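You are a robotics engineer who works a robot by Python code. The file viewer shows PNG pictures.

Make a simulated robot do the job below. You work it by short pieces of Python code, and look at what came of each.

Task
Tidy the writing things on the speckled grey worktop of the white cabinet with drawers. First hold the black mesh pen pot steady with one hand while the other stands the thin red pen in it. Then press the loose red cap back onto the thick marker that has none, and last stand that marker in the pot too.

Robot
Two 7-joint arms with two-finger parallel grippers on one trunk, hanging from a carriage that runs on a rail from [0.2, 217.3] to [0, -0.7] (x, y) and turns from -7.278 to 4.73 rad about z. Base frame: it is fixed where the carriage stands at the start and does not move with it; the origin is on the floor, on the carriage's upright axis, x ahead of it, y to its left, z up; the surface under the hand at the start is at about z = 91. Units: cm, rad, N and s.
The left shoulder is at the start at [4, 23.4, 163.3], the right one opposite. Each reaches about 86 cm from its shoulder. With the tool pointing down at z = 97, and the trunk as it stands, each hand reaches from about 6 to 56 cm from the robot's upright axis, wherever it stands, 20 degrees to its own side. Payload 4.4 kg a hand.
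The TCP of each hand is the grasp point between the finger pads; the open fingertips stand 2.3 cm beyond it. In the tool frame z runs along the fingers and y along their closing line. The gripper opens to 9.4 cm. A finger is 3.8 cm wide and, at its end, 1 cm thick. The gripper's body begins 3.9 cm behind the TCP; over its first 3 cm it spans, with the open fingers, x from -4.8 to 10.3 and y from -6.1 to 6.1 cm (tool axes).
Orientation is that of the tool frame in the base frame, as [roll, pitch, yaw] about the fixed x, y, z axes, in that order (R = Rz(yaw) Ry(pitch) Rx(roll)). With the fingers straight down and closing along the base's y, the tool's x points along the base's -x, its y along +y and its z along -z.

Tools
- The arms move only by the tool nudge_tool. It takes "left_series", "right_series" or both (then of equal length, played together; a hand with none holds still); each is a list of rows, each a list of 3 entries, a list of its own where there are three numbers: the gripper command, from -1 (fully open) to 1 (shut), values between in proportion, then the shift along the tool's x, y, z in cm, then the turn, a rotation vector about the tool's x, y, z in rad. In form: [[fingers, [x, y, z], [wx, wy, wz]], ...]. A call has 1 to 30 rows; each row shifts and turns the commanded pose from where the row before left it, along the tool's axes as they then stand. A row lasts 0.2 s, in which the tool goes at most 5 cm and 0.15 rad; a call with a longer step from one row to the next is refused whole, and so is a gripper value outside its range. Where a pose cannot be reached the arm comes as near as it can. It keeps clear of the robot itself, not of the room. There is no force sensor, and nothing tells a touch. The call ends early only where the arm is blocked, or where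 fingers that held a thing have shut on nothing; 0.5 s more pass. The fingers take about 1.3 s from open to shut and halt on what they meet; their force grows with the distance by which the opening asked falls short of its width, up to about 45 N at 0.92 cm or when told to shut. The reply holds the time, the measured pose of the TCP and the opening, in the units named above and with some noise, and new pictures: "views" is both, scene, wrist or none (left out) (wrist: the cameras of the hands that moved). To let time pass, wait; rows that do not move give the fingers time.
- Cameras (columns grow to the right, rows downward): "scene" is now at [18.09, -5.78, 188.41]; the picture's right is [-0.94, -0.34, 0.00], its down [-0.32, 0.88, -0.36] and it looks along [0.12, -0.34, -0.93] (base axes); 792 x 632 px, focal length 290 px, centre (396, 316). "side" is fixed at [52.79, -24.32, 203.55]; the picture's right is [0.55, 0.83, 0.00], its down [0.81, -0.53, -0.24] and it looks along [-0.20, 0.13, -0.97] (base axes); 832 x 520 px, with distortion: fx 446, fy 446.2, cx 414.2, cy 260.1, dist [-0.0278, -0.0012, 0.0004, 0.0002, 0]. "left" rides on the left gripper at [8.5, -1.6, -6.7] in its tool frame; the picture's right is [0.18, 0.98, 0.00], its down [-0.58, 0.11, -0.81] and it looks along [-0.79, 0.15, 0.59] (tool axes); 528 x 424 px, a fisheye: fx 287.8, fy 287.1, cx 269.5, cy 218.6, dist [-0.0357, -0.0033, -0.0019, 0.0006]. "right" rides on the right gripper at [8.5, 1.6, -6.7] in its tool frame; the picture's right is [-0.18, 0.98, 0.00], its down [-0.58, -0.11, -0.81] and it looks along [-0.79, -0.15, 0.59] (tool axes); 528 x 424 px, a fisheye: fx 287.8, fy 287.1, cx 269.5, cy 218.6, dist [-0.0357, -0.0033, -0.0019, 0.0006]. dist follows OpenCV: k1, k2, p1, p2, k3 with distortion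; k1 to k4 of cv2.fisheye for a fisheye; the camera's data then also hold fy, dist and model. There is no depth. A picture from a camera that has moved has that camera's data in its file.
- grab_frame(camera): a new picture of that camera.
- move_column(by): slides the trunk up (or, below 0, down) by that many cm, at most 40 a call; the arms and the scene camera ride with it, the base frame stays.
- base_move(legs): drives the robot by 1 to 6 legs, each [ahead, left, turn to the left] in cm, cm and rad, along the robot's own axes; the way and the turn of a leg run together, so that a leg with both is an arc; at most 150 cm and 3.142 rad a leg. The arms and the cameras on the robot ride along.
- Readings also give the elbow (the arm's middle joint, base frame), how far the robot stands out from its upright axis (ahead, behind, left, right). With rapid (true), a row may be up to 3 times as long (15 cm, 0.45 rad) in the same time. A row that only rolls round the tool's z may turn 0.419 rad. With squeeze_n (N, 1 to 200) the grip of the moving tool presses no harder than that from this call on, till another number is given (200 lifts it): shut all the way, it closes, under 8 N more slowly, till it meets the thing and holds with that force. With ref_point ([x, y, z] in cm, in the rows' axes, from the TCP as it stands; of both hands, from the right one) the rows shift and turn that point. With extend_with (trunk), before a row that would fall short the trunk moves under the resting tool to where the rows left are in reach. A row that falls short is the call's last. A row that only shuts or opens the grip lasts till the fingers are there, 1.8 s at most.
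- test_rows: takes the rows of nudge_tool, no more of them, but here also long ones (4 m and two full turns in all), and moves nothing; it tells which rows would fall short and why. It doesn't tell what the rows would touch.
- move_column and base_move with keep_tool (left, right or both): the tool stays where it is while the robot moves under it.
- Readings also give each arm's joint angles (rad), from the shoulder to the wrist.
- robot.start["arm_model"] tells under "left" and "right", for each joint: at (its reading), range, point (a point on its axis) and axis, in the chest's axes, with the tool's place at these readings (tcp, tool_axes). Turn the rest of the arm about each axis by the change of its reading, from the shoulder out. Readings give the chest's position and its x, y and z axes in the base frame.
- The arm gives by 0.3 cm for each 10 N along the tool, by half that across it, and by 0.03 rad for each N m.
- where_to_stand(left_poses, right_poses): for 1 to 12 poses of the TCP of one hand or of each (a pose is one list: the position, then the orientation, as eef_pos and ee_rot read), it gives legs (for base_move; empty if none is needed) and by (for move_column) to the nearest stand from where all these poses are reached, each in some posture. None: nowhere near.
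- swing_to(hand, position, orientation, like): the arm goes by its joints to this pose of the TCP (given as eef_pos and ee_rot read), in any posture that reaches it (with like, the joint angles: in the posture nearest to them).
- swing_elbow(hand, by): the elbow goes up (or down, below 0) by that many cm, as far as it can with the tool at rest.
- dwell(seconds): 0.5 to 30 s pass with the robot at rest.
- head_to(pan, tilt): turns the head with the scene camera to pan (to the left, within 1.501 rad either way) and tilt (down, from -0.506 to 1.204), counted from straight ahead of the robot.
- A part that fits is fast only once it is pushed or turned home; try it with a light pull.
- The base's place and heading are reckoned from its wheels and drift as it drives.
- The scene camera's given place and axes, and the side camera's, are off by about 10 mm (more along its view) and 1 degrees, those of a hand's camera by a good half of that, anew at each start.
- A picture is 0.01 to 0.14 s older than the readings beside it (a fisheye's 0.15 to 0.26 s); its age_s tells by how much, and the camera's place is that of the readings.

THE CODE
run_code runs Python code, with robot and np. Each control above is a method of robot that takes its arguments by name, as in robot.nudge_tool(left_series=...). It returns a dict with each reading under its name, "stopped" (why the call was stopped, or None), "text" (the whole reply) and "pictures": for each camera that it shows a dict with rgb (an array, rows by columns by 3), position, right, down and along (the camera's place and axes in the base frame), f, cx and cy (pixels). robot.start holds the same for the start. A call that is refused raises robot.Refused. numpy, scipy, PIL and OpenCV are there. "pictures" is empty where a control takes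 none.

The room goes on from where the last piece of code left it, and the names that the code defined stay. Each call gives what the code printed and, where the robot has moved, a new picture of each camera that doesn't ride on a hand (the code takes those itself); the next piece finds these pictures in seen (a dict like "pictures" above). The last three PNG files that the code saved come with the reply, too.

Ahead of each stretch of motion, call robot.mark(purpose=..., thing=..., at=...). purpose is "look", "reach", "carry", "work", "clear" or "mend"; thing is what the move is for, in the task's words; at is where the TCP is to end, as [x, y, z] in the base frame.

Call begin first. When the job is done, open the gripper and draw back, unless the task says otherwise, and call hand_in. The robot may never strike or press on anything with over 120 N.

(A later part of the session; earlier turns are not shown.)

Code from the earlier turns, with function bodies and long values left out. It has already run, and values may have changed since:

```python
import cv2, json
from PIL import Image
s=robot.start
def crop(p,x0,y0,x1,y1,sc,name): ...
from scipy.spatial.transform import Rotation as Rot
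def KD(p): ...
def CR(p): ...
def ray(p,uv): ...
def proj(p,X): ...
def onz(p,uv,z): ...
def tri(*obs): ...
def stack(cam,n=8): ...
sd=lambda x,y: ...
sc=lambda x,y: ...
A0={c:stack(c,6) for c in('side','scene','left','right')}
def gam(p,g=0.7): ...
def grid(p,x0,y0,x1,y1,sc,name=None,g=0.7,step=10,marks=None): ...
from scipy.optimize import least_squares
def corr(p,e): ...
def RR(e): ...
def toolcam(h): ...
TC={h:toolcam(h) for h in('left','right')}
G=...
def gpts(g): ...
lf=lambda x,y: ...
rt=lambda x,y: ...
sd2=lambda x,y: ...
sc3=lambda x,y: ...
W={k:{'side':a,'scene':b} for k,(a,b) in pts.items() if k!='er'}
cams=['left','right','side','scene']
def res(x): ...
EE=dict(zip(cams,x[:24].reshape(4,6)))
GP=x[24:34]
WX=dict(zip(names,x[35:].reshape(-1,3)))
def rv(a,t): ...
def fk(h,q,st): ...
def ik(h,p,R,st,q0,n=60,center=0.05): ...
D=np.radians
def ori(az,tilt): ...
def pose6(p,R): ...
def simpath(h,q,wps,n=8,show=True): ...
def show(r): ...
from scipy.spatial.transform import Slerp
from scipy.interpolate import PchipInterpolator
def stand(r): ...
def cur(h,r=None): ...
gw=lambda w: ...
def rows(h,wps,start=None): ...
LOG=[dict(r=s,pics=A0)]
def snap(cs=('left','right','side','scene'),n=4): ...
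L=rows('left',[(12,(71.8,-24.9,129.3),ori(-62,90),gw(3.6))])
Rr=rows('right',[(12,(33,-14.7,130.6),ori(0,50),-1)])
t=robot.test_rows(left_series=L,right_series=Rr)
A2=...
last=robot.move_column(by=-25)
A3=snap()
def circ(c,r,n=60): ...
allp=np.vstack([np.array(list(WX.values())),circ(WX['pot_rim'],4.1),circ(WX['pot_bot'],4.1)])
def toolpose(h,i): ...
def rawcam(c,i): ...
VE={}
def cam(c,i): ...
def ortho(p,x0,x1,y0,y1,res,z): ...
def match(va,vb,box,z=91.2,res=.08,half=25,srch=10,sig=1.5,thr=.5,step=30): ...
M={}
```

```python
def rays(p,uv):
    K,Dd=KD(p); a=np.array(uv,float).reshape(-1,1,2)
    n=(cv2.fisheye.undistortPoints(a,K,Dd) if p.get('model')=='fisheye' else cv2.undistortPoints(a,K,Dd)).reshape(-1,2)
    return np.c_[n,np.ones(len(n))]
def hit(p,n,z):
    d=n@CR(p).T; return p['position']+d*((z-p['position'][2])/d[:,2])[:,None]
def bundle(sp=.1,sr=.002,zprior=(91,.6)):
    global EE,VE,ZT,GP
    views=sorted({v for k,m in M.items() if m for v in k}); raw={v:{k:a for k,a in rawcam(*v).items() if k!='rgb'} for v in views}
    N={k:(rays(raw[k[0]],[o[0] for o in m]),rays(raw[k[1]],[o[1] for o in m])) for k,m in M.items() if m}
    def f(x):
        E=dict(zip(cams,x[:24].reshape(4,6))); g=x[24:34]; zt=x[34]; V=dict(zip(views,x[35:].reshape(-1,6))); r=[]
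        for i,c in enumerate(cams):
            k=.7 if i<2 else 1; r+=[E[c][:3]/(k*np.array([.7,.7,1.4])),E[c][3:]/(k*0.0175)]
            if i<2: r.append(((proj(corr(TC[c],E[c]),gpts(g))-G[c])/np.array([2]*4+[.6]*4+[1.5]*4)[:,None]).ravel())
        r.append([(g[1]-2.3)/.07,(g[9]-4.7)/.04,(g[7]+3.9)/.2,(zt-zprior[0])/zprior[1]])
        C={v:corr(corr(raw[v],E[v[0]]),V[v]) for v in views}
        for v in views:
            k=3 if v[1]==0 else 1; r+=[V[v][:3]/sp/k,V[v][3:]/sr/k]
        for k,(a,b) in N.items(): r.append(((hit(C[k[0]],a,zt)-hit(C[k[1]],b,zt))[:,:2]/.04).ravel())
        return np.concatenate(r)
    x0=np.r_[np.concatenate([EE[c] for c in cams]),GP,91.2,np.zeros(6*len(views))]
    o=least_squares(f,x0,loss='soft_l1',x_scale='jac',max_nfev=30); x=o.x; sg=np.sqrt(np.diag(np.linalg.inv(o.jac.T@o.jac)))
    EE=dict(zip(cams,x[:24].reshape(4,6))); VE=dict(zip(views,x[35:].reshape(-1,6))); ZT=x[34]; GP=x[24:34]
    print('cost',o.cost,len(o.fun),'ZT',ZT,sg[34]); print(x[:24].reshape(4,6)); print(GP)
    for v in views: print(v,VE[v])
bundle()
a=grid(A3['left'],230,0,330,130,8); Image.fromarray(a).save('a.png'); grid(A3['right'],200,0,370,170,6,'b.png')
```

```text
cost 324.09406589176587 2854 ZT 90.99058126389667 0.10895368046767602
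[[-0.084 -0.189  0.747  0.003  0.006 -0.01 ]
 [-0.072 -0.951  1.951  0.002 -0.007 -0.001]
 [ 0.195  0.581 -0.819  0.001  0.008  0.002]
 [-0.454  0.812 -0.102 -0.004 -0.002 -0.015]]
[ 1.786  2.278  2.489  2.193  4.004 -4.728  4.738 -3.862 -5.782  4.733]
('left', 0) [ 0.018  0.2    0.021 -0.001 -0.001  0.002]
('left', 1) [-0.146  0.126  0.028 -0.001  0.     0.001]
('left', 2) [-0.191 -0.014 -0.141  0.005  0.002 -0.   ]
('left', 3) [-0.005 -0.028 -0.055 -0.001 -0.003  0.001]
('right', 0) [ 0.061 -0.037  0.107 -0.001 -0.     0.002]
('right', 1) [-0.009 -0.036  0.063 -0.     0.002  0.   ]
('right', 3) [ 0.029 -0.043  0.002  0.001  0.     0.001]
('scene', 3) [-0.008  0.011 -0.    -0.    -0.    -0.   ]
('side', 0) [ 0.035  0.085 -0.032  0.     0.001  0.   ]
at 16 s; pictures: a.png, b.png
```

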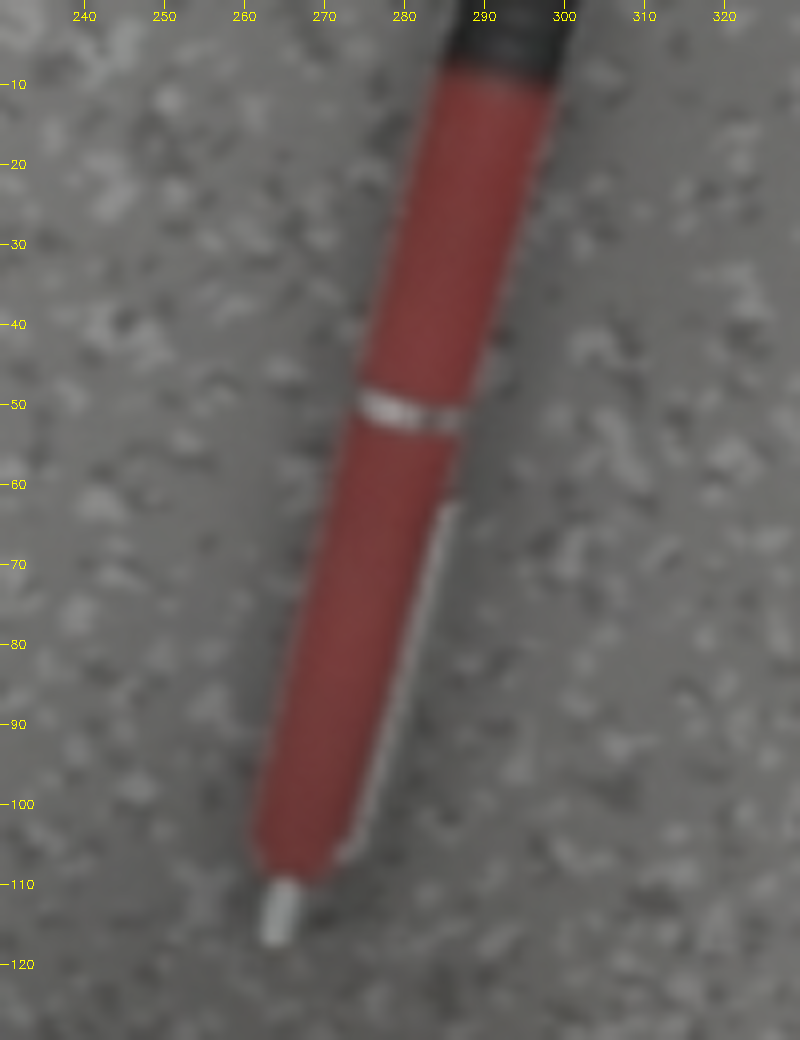

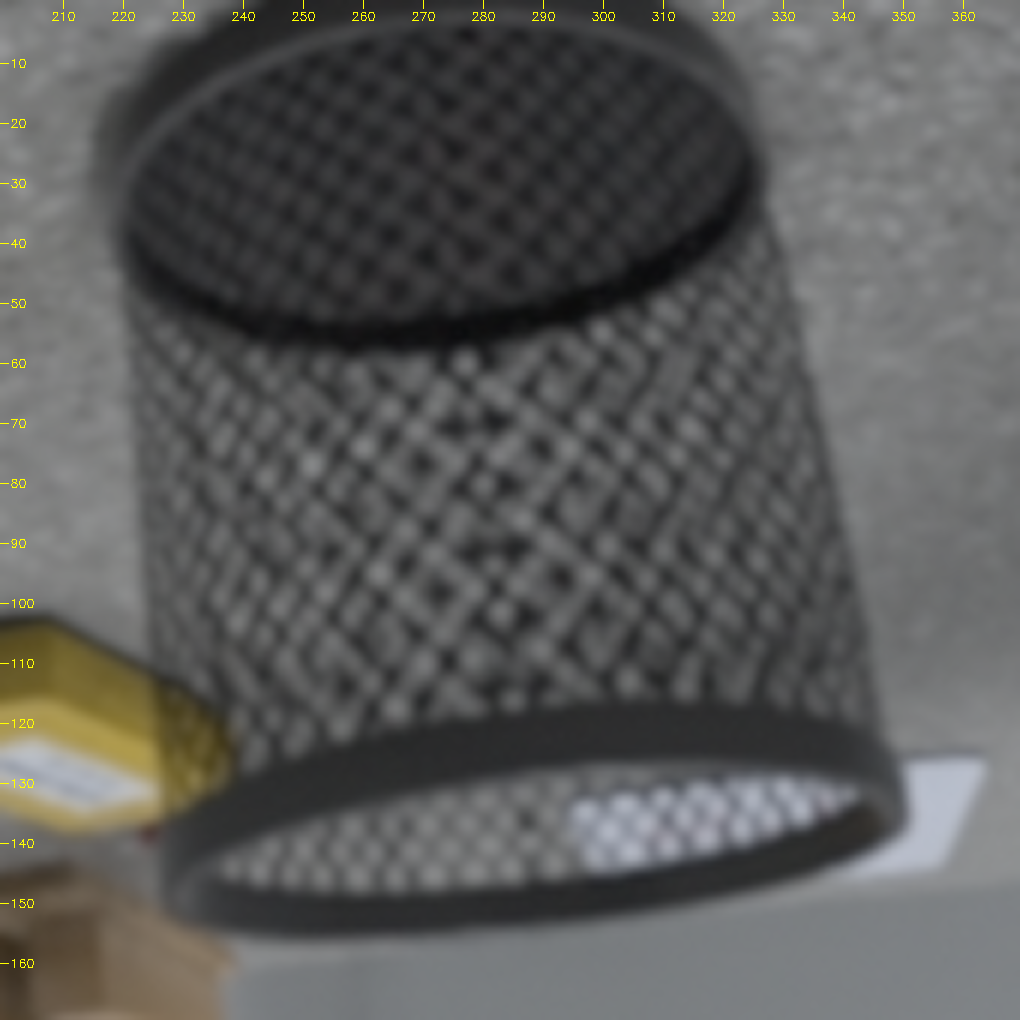

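```python
cl=cam('left',3); cr=cam('right',3)
px=lambda x0,y0,s_:(lambda x,y:((x+.5)/s_-.5+x0,(y+.5)/s_-.5+y0))
a=px(230,0,8)
for n,u in dict(grip=(500,80),gl=(441,68),gr=(560,95),ring=(412,411),rl=(357,398),rr=(467,424),end=(292,865),btn=(275,945)).items(): print(n,onz(cl,a(*u),91.48))
print('side',onz(cam('side',0),W['pen_tip']['side'],91.48),onz(cam('side',0),W['pen_end']['side'],91.48))
b=px(200,0,6)
rimtop=[b(*u) for u in[(300,940),(450,936),(600,921),(750,893),(870,858),(908,825),(160,905),(200,928)]]
rimlow=[b(*u) for u in[(300,758),(450,722),(620,703),(780,712)]]
r0=[rt(*u) for u in[(905,210),(792,324),(677,205),(790,96)]]
def f(x):
    c=x[:2]; r=[]
    C=proj(cr,circ((x[0],x[1],x[2]),x[3],3000)); r+=[np.linalg.norm(C-u,axis=1).min() for u in rimtop]
    C=proj(cr,circ((x[0],x[1],x[4]),x[3],3000)); r+=[np.linalg.norm(C-u,axis=1).min() for u in rimlow]
    C=proj(cam('right',0),circ((x[0],x[1],x[2]),x[3],3000)); r+=[np.linalg.norm(C-u,axis=1).min() for u in r0[:2]]
    C=proj(cam('right',0),circ((x[0],x[1],x[4]),x[3],3000)); r+=[np.linalg.norm(C-u,axis=1).min() for u in r0[2:]]
    C=proj(cam('side',0),circ((x[0],x[1],x[2]),x[3],3000)); r+=[2*np.linalg.norm(C-sd(*u),axis=1).min() for u in[(493,588),(633,588),(563,518)]]
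    return r
o=least_squares(f,[42.2,-14.5,100.5,4.1,100],diff_step=1e-4); print(o.x,o.fun); POT=o.x
grid(cr,200,0,370,170,6,'b.png',marks=proj(cr,np.vstack([circ(POT[:3],POT[3]),circ((*POT[:2],POT[4]),POT[3]),circ((*POT[:2],91),POT[3])])))
for k,z in(('cap_top',95.3),('mk_tip',91.9),('mk_end',91.9)): print(k,onz(cam('side',0),W[k]['side'],z))
for h in TC: print(h,toolpose(h,3))
```

```text
grip [ 70.056 -20.705  91.48 ]
gl [ 69.639 -20.927  91.48 ]
gr [ 70.495 -20.49   91.48 ]
ring [ 71.546 -23.529  91.48 ]
rl [ 71.115 -23.729  91.48 ]
rr [ 71.976 -23.323  91.48 ]
end [ 73.762 -27.865  91.48 ]
btn [ 74.223 -28.699  91.48 ]
side [ 67.536 -16.151  91.48 ] [ 73.836 -27.858  91.48 ]
[ 42.389 -14.414 100.69    4.044 100.136] [0.1   0.095 0.082 0.029 0.53  0.013 0.195 0.149 0.042 0.076 0.235 0.284 0.323 0.467 0.46  0.027 0.337 0.391 0.399]
cap_top [ 26.201 -15.704  95.3  ]
mk_tip [ 4.249 -7.769 91.9  ]
mk_end [16.231 -7.791 91.9  ]
left (array([ 71.98 , -25.014, 104.307]), array([[-0.474,  0.881, -0.004],
       [ 0.881,  0.474,  0.001],
       [ 0.002, -0.003, -1.   ]]))
right (array([ 32.853, -14.744, 105.613]), array([[-0.769, -0.001,  0.64 ],
       [-0.003,  1.   , -0.002],
       [-0.64 , -0.003, -0.769]]))
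at 16 s; pictures: b.png
```

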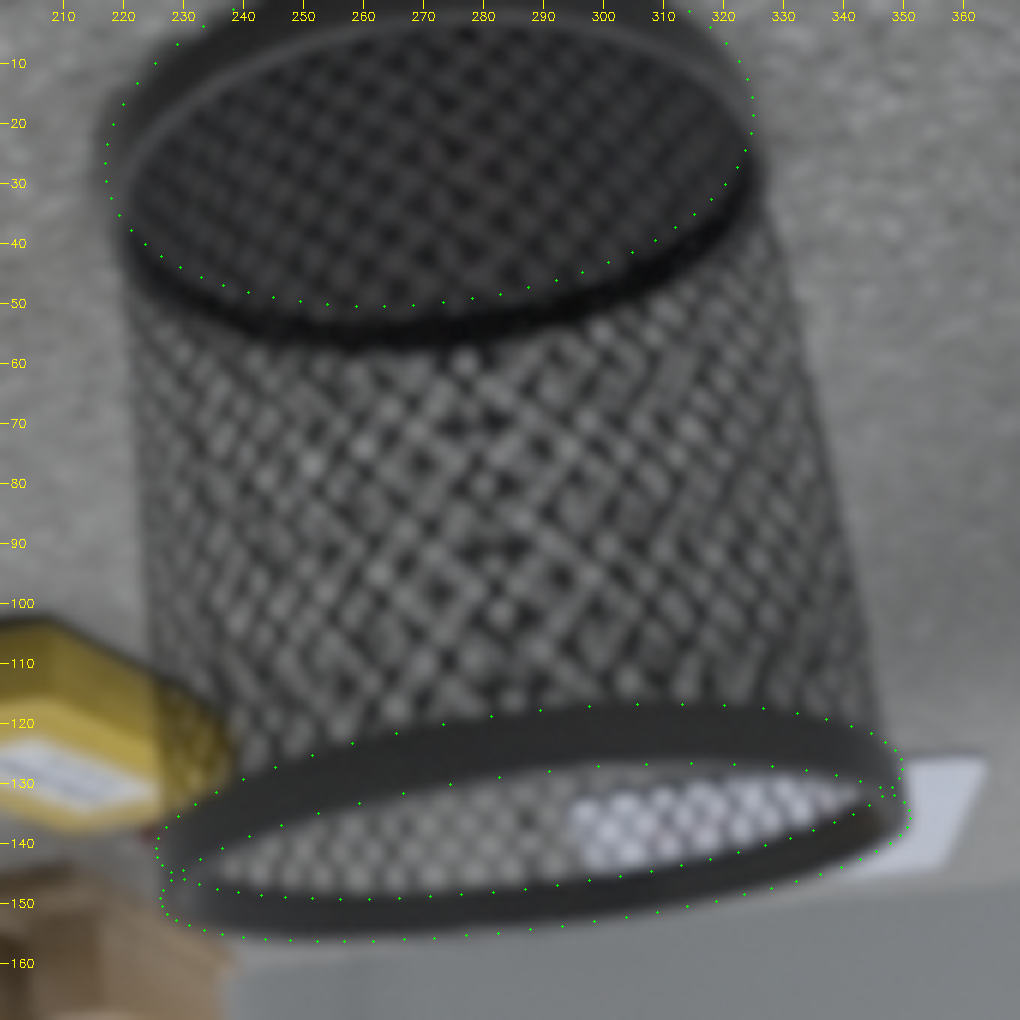

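```python
def tp(h,i,X):
    p,R=toolpose(h,i); return p+np.atleast_2d(X)@R.T
def line(a,b,n=12): return np.linspace(a,b,n)
mk=np.vstack([line((-4.8,-2,z),(-4.8,2,z),5) for z in(-3.9,-5.9,-7.9,-9.9)]+[gpts(GP)])
a=grid(A2['side'],330,150,440,280,6,marks=proj(cam('side',0),tp('right',2,mk)))
b=grid(A3['scene'],225,480,335,610,6,marks=proj(cam('scene',3),tp('right',3,mk)))
Image.fromarray(np.hstack([a,b])).save('a.png')
mk2=np.array([(x,-1.6,z) for x in(6,8,10,12) for z in(-4,-6,-8,-10,-12)]+list(gpts(GP)[8:]))
grid(A3['right'],200,180,330,330,7,'b.png',marks=proj(cr,tp('left',3,mk2)))
```

```text
at 16 s; pictures: a.png, b.png
```

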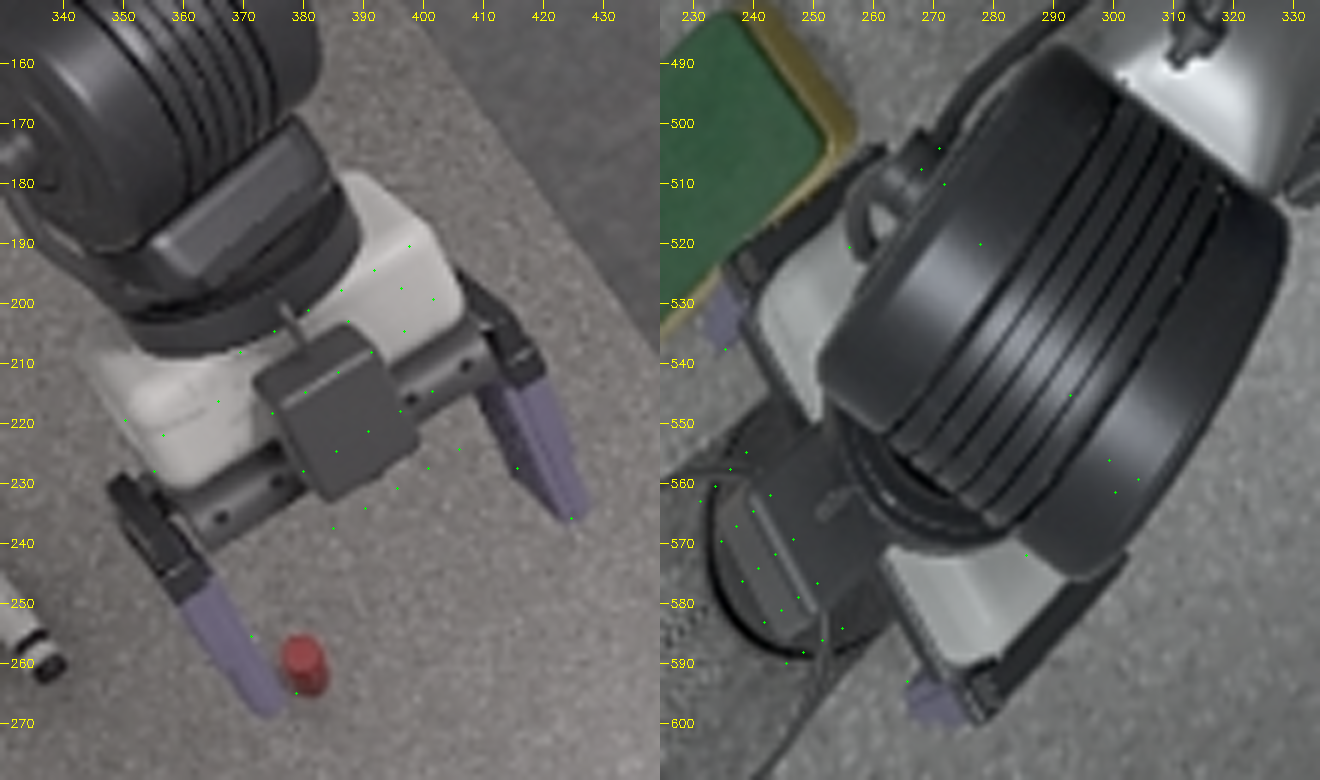

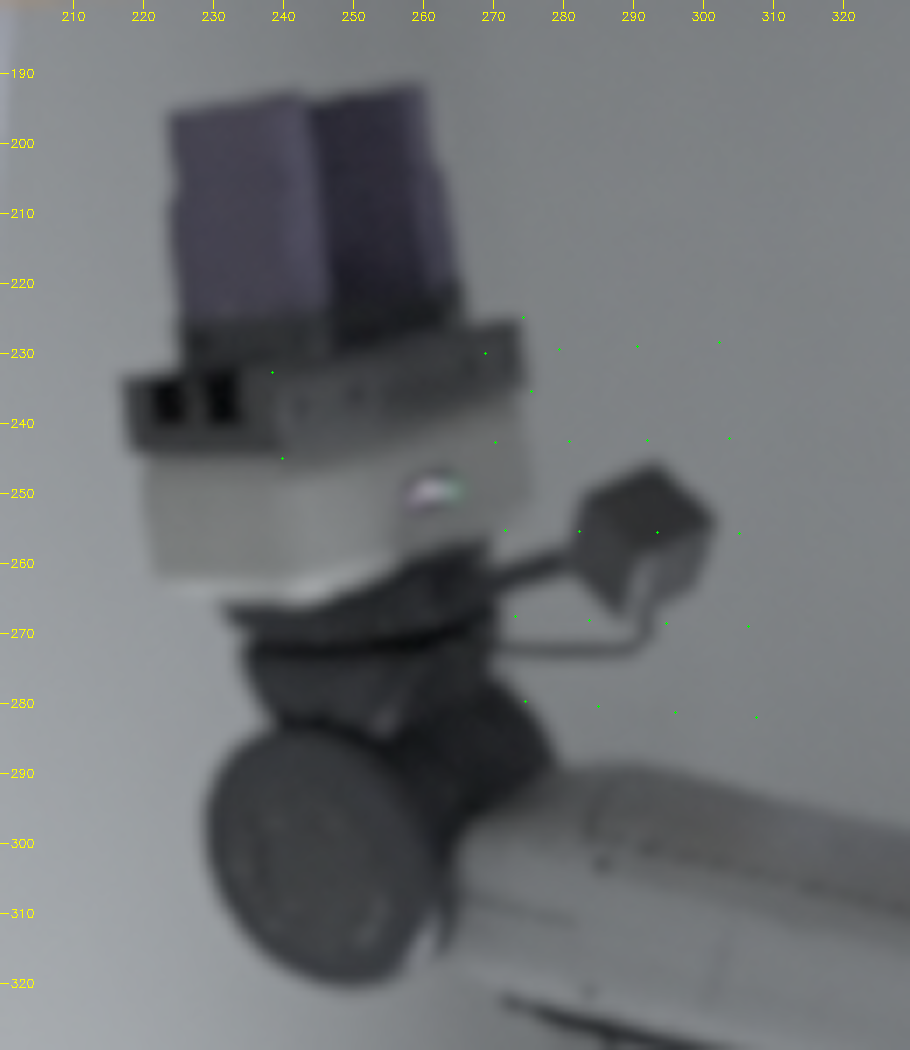

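```python
def now(h):
    if LOG[-1]['r'] is not last: LOG.append(dict(r=last,pics={}))
    return toolpose(h,len(LOG)-1)
def brief(r):
    print('t',r['t'],'stopped',r['stopped'])
    for h in('left','right'): print(h,r[h+'_eef_pos'],r[h+'_ee_rot'],r[h+'_width'],r[h+'_joint angles'],r[h+'_elbow'])
def go(L=None,R=None,**kw):
    global last
    a={}
    if L: a['left_series']=L
    if R: a['right_series']=R
    t=robot.test_rows(**a)['text']
    if not t.startswith('every row'): print('NOT RUN:',t); return False
    last=robot.nudge_tool(**a,**kw); brief(last); return True
hd=lambda az: np.array([np.cos(D(az)),np.sin(D(az)),0]); UP=np.array([0,0,1.])
PC=np.array([POT[0],POT[1],0]); Rp=ori(-4,42); pp=PC-1.65*hd(-4)+99.75*UP
pg=np.array([72.72,-25.76,93.47]); Rg=ori(-62.5,90)
L=rows('left',[(5,pg+2.0*UP,Rg,gw(3.6)),(8,pg,Rg,gw(3.6))],now('left'))
R_=rows('right',[(4,pp-3.6*Rp[:,2],Rp,-1),(8,pp,Rp,-1)],now('right'))
robot.mark(purpose='reach',thing='black mesh pen pot and thin red pen',at=pp.tolist())
if go(L,R_):
    A4=snap(); print(now('left')[0],pg,now('right')[0],pp)
    grid(A4['left'],0,0,528,424,2,'a.png',step=50,marks=proj(cam('left',4),line((67.65,-16.1,91.48),(74.22,-28.7,91.48),30)))
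    grid(A4['right'],0,0,528,424,2,'b.png',step=50,marks=proj(cam('right',4),np.vstack([circ(POT[:3],POT[3]),circ((*POT[:2],91),POT[3])])))
```

```text
left max step 2.36 0.003
right max step 1.85 0.04
t 18.3 stopped None
left [72.63, -25.69, 93.41] [-3.139, 0.005, 2.044] 3.59 [1.004, 0.686, -1.267, 0.648, 1.365, -1.182, -0.096] [53.74, -1.91, 122.27]
right [40.85, -14.35, 99.58] [3.141, 0.837, 3.079] 9.39 [0.456, -0.169, -1.295, 1.531, 0.082, -1.025, 0.426] [-2.54, -22.32, 105.83]
4 left fk-read [ 0.063 -0.122  0.063] [-0.     0.001  0.   ] cam in tool [ 8.447 -1.551 -6.678]
4 right fk-read [-0.016  0.075  0.207] [-0.002  0.    -0.003] cam in tool [ 8.418  1.733 -6.72 ]
[ 72.667 -25.726  93.402] [ 72.72 -25.76  93.47] [ 40.847 -14.287  99.636] [ 40.743 -14.298  99.75 ]
at 18 s; pictures: scene, side, a.png, b.png
```

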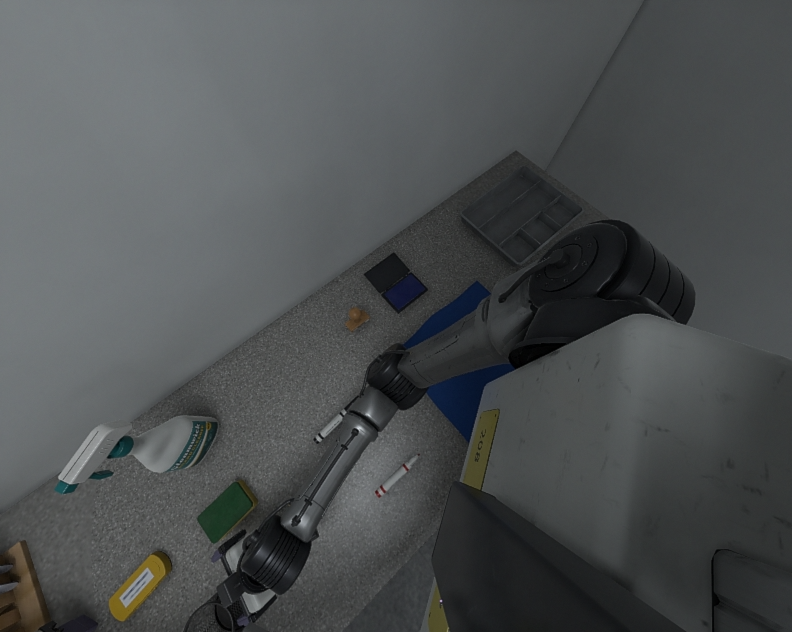

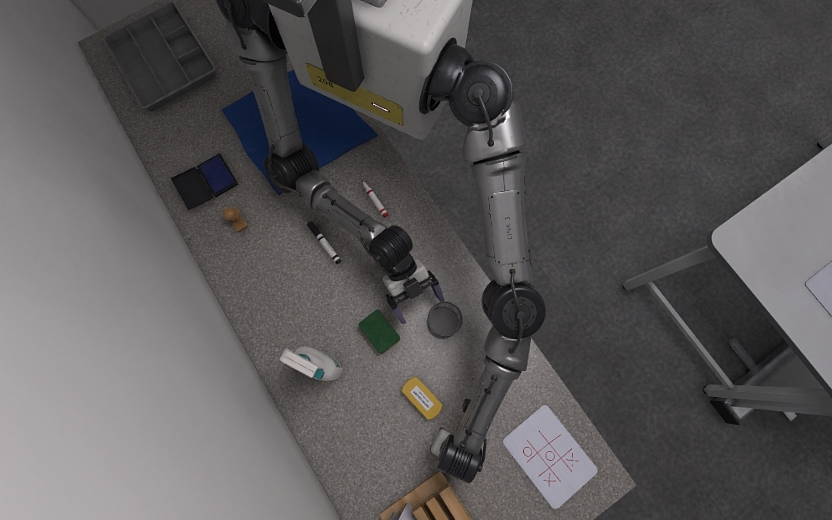

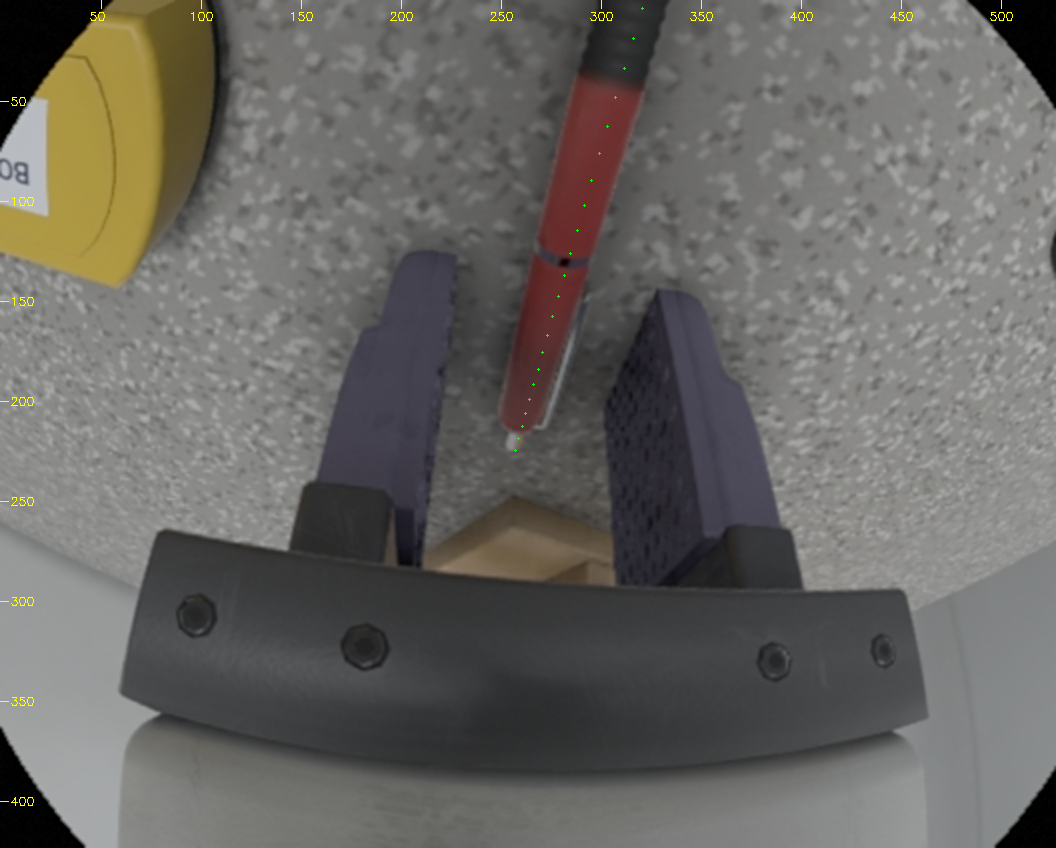

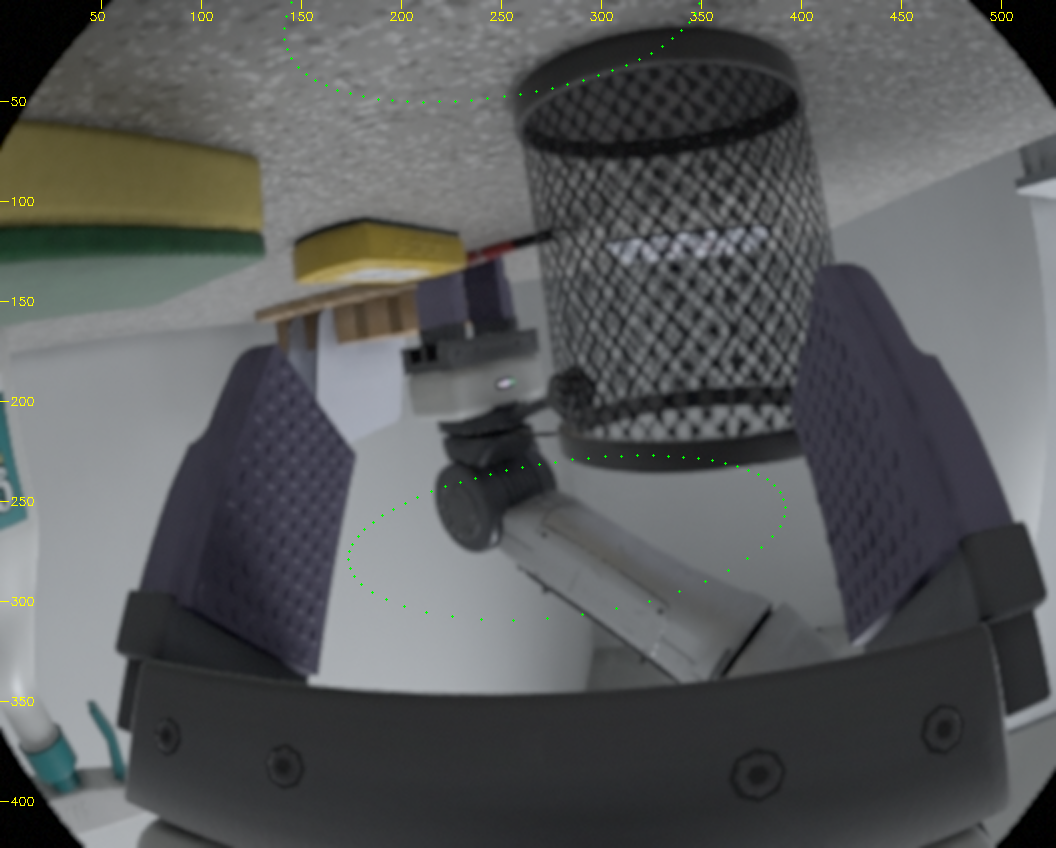

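```python
grid(A4['right'],240,0,440,250,5,'b.png')
a=grid(A4['side'],370,250,480,350,6,marks=proj(cam('side',0),np.vstack([circ(POT[:3],POT[3]),tp('right',4,gpts(GP)[:4])]))); b=grid(A3['side'],350,235,460,335,6,marks=proj(cam('side',0),np.vstack([circ(POT[:3],POT[3]),tp('right',3,gpts(GP)[:4])])))
Image.fromarray(np.hstack([a,b])).save('a.png')
print(R_)
p,R=toolpose('right',3)
for g,d,w in R_:
    p=p+R@d; R=R@Rot.from_rotvec(w).as_matrix(); F=p+gpts(GP)[:4]@R.T
    print(p,np.linalg.norm(F[:,:2]-POT[:2],axis=1),F[:,2],F[:,1]-POT[1])
for va,vb,box in[(('left',4),('left',3),(55,90,-40,-10)),(('right',4),('right',3),(33,60,-35,0)),(('right',4),('side',0),(33,60,-35,0))]:
    M[va,vb]=match(va,vb,box,z=ZT,half=14,step=16,srch=8)
```

```text
[[-1, [-0.5848358202514237, 0.24648952406894126, 1.7427238988566105], [0.011724030794397888, -0.03583947139634948, 0.013348161187228222]], [-1, [-0.4514158104472332, 0.22754408667981493, 1.6157333100440043], [0.011724030794397895, -0.035839471396349326, 0.013348161187228218]], [-1, [-0.3073694791378933, 0.1805667050294008, 1.4499673494676577], [0.01172403079439789, -0.03583947139634948, 0.013348161187228218]], [-1, [-0.15751165992835672, 0.10371174731346991, 1.2446995342311973], [0.011724030794397891, -0.035839471396349354, 0.013348161187228222]], [-1, [-0.055855534408592734, 0.056277377376748476, 1.0889280430282902], [-2.1274160483472494e-20, 0.0, 1.0789443431523868e-17]], [-1, [-0.03097560893927371, 0.032195246071017924, 0.9854068696283441], [0.0, 0.0, 0.0]], [-1, [0.012439962734664925, -0.012041065652867465, 0.8482394133000312], [0.0, 0.0, 0.0]], [-1, [0.07439118061319755, -0.07643155779489832, 0.6774256740433374], [0.0, 0.0, 0.0]]]
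[ 34.417 -14.499 104.647] [9.228 7.123 8.992 6.825] [101.775 104.157 101.743 104.125] [-4.83  -4.866  4.634  4.598]
[ 35.834 -14.298 103.744] [7.922 6.088 7.78  5.914] [100.878 103.354 100.85  103.327] [-4.633 -4.714  4.828  4.746]
[ 37.066 -14.162 102.911] [6.858 5.353 6.815 5.306] [100.052 102.619 100.036 102.603] [-4.5   -4.625  4.953  4.828]
[ 38.075 -14.112 102.159] [6.087 4.947 6.087 4.947] [ 99.307 101.962  99.307 101.962] [-4.455 -4.621  4.988  4.822]
[ 38.923 -14.115 101.472] [5.546 4.714 5.641 4.826] [ 98.62  101.275  98.62  101.275] [-4.457 -4.624  4.986  4.819]
[ 39.676 -14.135 100.835] [5.151 4.647 5.311 4.824] [ 97.984 100.638  97.984 100.638] [-4.478 -4.645  4.965  4.798]
[ 40.296 -14.191 100.259] [4.926 4.722 5.07  4.873] [ 97.407 100.062  97.407 100.062] [-4.533 -4.7    4.91   4.743]
[ 40.743 -14.298  99.75 ] [4.871 4.892 4.871 4.892] [96.899 99.553 96.899 99.553] [-4.641 -4.808  4.802  4.635]
('left', 4) ('left', 3) 91 [ 0.18  -0.043  0.   ] [0.081 0.07  0.   ] 0.97253585
('right', 4) ('right', 3) 19 [0.284 0.194 0.   ] [0.087 0.207 0.   ] 0.90145946
('right', 4) ('side', 0) 51 [ 0.27 -0.1   0.  ] [0.078 0.155 0.   ] 0.8057858
at 18 s; pictures: b.png, a.png
```

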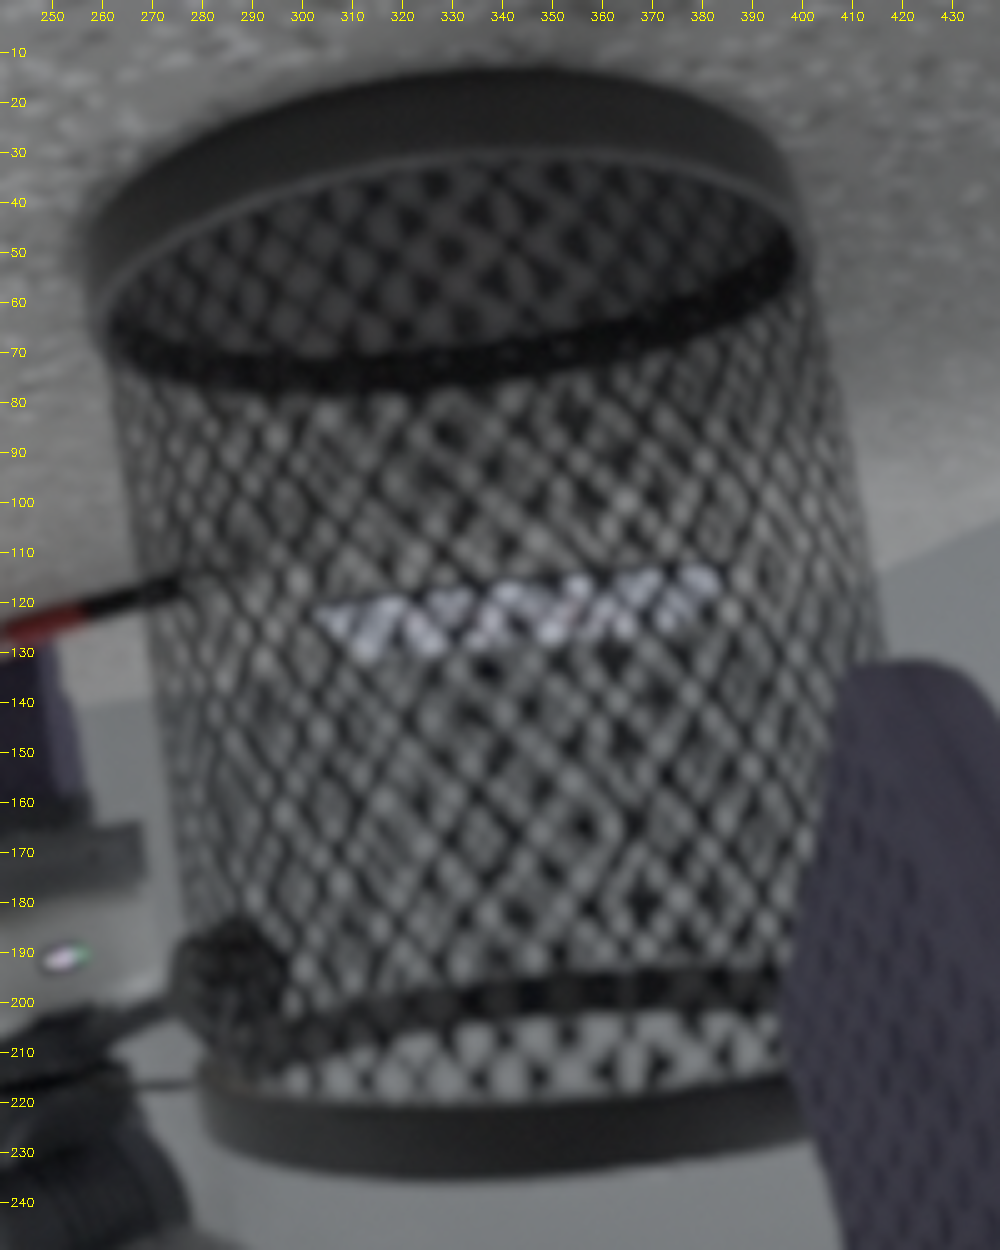

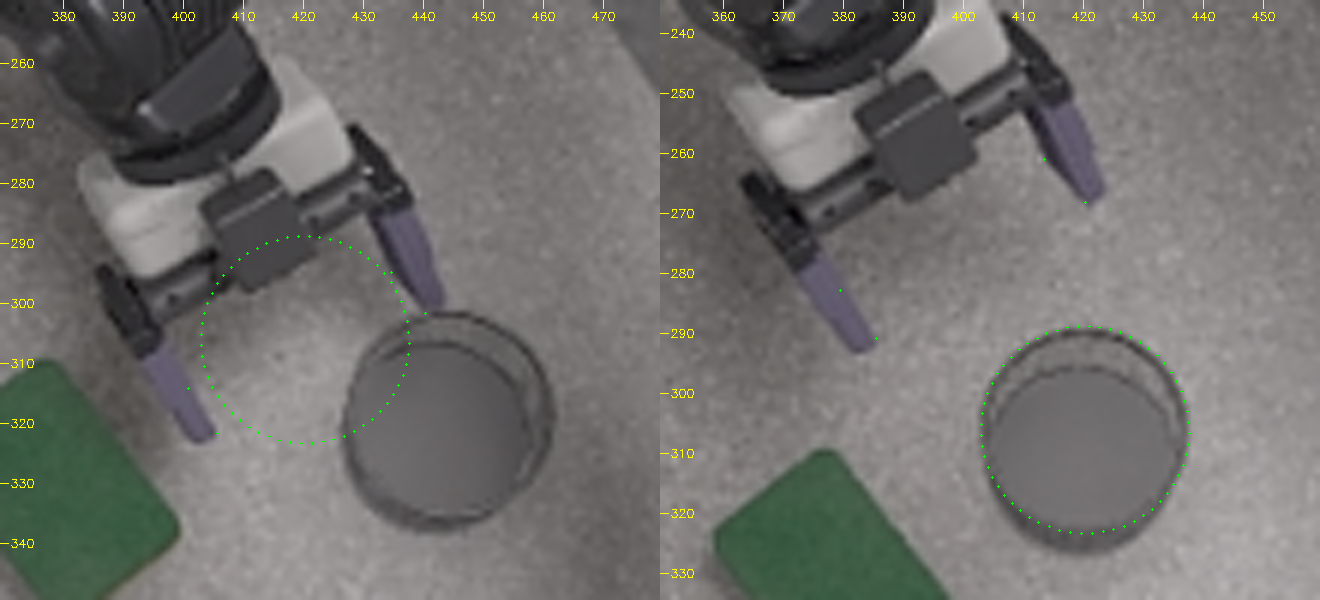

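```python
bundle()
cr=cam('right',4); b=px(240,0,5); a=px(370,250,6)
def fitpot(obs,x0):
    def f(x):
        r=[]
        ax=np.array([x[2],x[3],1]); 
        for c,hgt,us,w in obs:
            C=circ((0,0,hgt),x[4],3000)@Rot.from_rotvec([-x[3],x[2],0]).as_matrix().T+[x[0],x[1],ZT]
            C=proj(c,C); r+=[w*np.linalg.norm(C-u,axis=1).min() for u in us]
        return r+[(x[4]-4.044)/.05]
    o=least_squares(lambda y:f(y-1),np.r_[x0,0,0,4.04]+1,diff_step=1e-4); print(o.x-1,o.fun); return o.x-1
P2=fitpot([(cr,0,[b(*u) for u in[(150,165),(300,96),(520,68),(700,103),(780,160),(85,240)]],1),(cr,9.68,[b(*u) for u in[(208,1135),(300,1172),(450,1180),(620,1168),(800,1140)]],1),
 (cam('side',0),9.68,[a(*u) for u in[(450,311),(554,415),(522,340),(346,410)]],2)],(48,-11))
grid(cr,240,0,440,250,5,'b.png',marks=proj(cr,np.vstack([circ((*P2[:2],ZT+9.68),P2[4]),circ((*P2[:2],ZT),P2[4])])))
F=tp('right',4,gpts(GP)[:4]); print(F,np.linalg.norm(F[:,:2]-P2[:2],axis=1))
d=np.abs(A4['side']['rgb']-A0['side']['rgb']).clip(0,80)*3; Image.fromarray(d.astype(np.uint8)).save('a.png')
print(last['text'])
cl=cam('left',4); print([onz(cl,u,ZT+.48) for u in[(305,41),(281,128),(256,222)]])
```

```text
cost 352.28231141774523 3188 ZT 90.97264735888443 0.09133130697557851
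[[-0.072 -0.183  0.756  0.003  0.006 -0.01 ]
 [-0.071 -0.941  1.954  0.002 -0.008 -0.001]
 [ 0.179  0.62  -0.785  0.001  0.008  0.002]
 [-0.479  0.816 -0.067 -0.004 -0.002 -0.015]]
[ 1.784  2.266  2.507  2.182  3.983 -4.736  4.714 -3.874 -5.784  4.729]
('left', 0) [-0.016  0.169  0.029 -0.001 -0.     0.002]
('left', 1) [-0.18   0.096  0.035 -0.001  0.001  0.001]
('left', 2) [-0.216 -0.035 -0.122  0.005  0.003 -0.   ]
('left', 3) [-0.032 -0.046 -0.041 -0.001 -0.002  0.001]
('left', 4) [ 0.086  0.072  0.01  -0.    -0.002 -0.   ]
('right', 0) [ 0.047 -0.064  0.125 -0.     0.001  0.002]
('right', 1) [-0.024 -0.062  0.082 -0.     0.003 -0.   ]
('right', 3) [ 0.017 -0.077  0.006  0.001  0.001  0.001]
('right', 4) [ 0.036  0.079 -0.049 -0.001 -0.002  0.001]
('scene', 3) [-0.008  0.011 -0.    -0.    -0.    -0.   ]
('side', 0) [ 0.032  0.089 -0.031  0.     0.001  0.   ]
[ 47.899 -11.288   0.013  -0.009   4.007] [ 0.897  0.117  0.024  0.698  0.493  0.879  0.14   1.161  0.458  0.259  0.733  0.516  0.369  0.346  0.679 -0.731]
[[ 41.031 -19.038  96.794]
 [ 43.415 -19.191  99.443]
 [ 41.639  -9.598  96.794]
 [ 44.022  -9.752  99.444]] [10.355  9.087  6.484  4.17 ]
t: 18.3
left_eef_pos: [72.63, -25.69, 93.41]
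left_ee_rot: [-3.139, 0.005, 2.044]
left_width: 3.59
left_joint angles: [1.004, 0.686, -1.267, 0.648, 1.365, -1.182, -0.096]
left_elbow: [53.74, -1.91, 122.27]
right_eef_pos: [40.85, -14.35, 99.58]
right_ee_rot: [3.141, 0.837, 3.079]
right_width: 9.39
right_joint angles: [0.456, -0.169, -1.295, 1.531, 0.082, -1.025, 0.426]
right_elbow: [-2.54, -22.32, 105.83]
left joints allow a turn about the tool's z of: [2.793, -3.142]
right joints allow a turn about the tool's z of: [0.0, -4.887]
trunk travel left (down, up): [-51.9, 25.1]
robot x, y, heading: [0.25, 2.79, -1.06]
stands out: [65.1, 9.4, 54.7, 30.1]
chest position: [0.0, 2.97, 138.26]
chest axes: [[0.4828, -0.8758, 0.0001], [0.8758, 0.4828, -0.0001], [0.0, 0.0001, 1.0]]
head pan, tilt: [-1.223, 1.201]
[array([ 70.063, -20.765,  91.453]), array([ 71.584, -23.67 ,  91.453]), array([ 74.191, -28.664,  91.453])]
at 18 s; pictures: b.png, a.png
```

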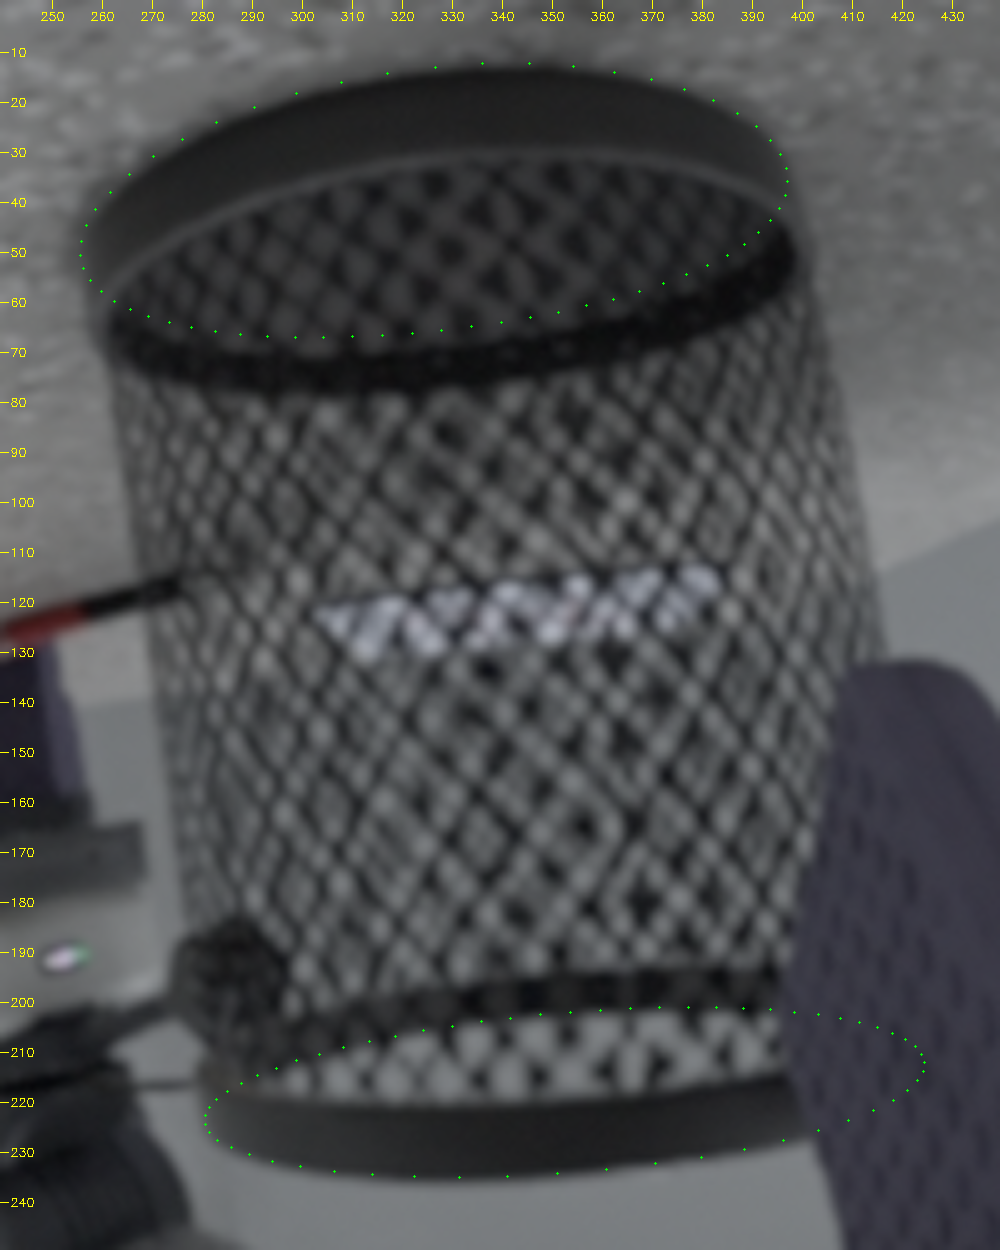

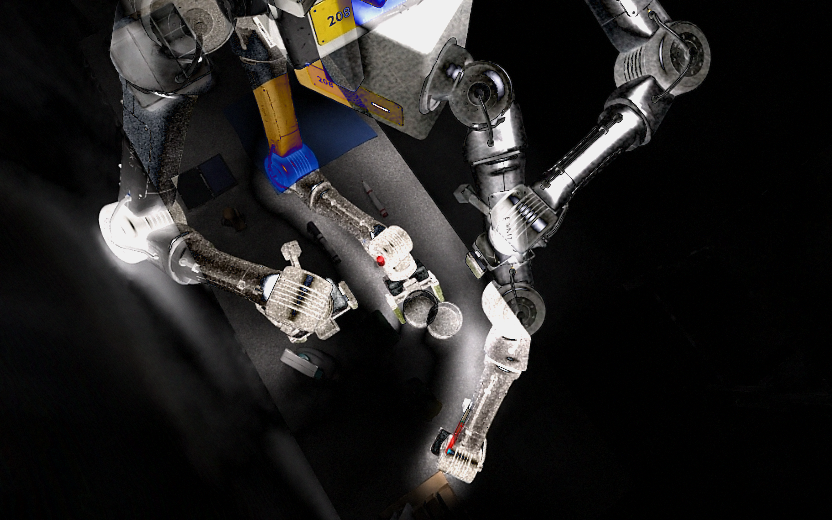

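```python
PC=np.array([47.97,-11.34,0]); Rp=ori(-2,42); pp=PC-1.6*hd(-2)+99.7*UP; pre=PC-5.7*hd(-2)+99.7*UP
print(robot.test_rows(right_series=rows('right',[(5,pre,Rp,-1),(11,pp,Rp,-1)],now('right')))['text'])
p0=now('right')[0]
R_=rows('right',[(3,p0+[.15,2,0],ori(-3,42),-1),(6,pre,Rp,-1)],now('right'))
robot.mark(purpose='mend',thing='black mesh pen pot',at=pp.tolist())
if go(None,R_):
    A5=snap(); print(now('right')[0],pre)
    grid(A5['right'],0,0,528,424,2,'b.png',step=50,marks=proj(cam('right',5),np.vstack([circ(PC+100.66*UP,4.03),circ(PC+ZT*UP,4.03)])))
    grid(A5['side'],370,250,480,350,8,'a.png',marks=proj(cam('side',0),np.vstack([circ(PC+100.66*UP,4.03),tp('right',5,gpts(GP)[:4])])))
```

```text
right max step 0.93 0.006
every row is in reach
right max step 0.77 0.006
t 20.0 stopped None
left [72.65, -25.66, 93.44] [-3.14, 0.005, 2.044] 3.59 [1.004, 0.688, -1.267, 0.649, 1.365, -1.182, -0.094] [53.74, -1.91, 122.27]
right [42.28, -11.08, 99.72] [3.138, 0.842, 3.094] 9.39 [0.511, -0.218, -1.4, 1.475, 0.08, -1.009, 0.538] [0.03, -22.11, 106.88]
5 left fk-read [ 0.127 -0.068  0.057] [-0.001  0.001  0.003] cam in tool [ 8.439 -1.549 -6.67 ]
5 right fk-read [-0.046  0.05   0.002] [0.001 0.003 0.001] cam in tool [ 8.523  1.589 -6.658]
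[ 42.259 -11.065  99.661] [ 42.273 -11.141  99.7  ]
at 20 s; pictures: scene, side, b.png, a.png
```

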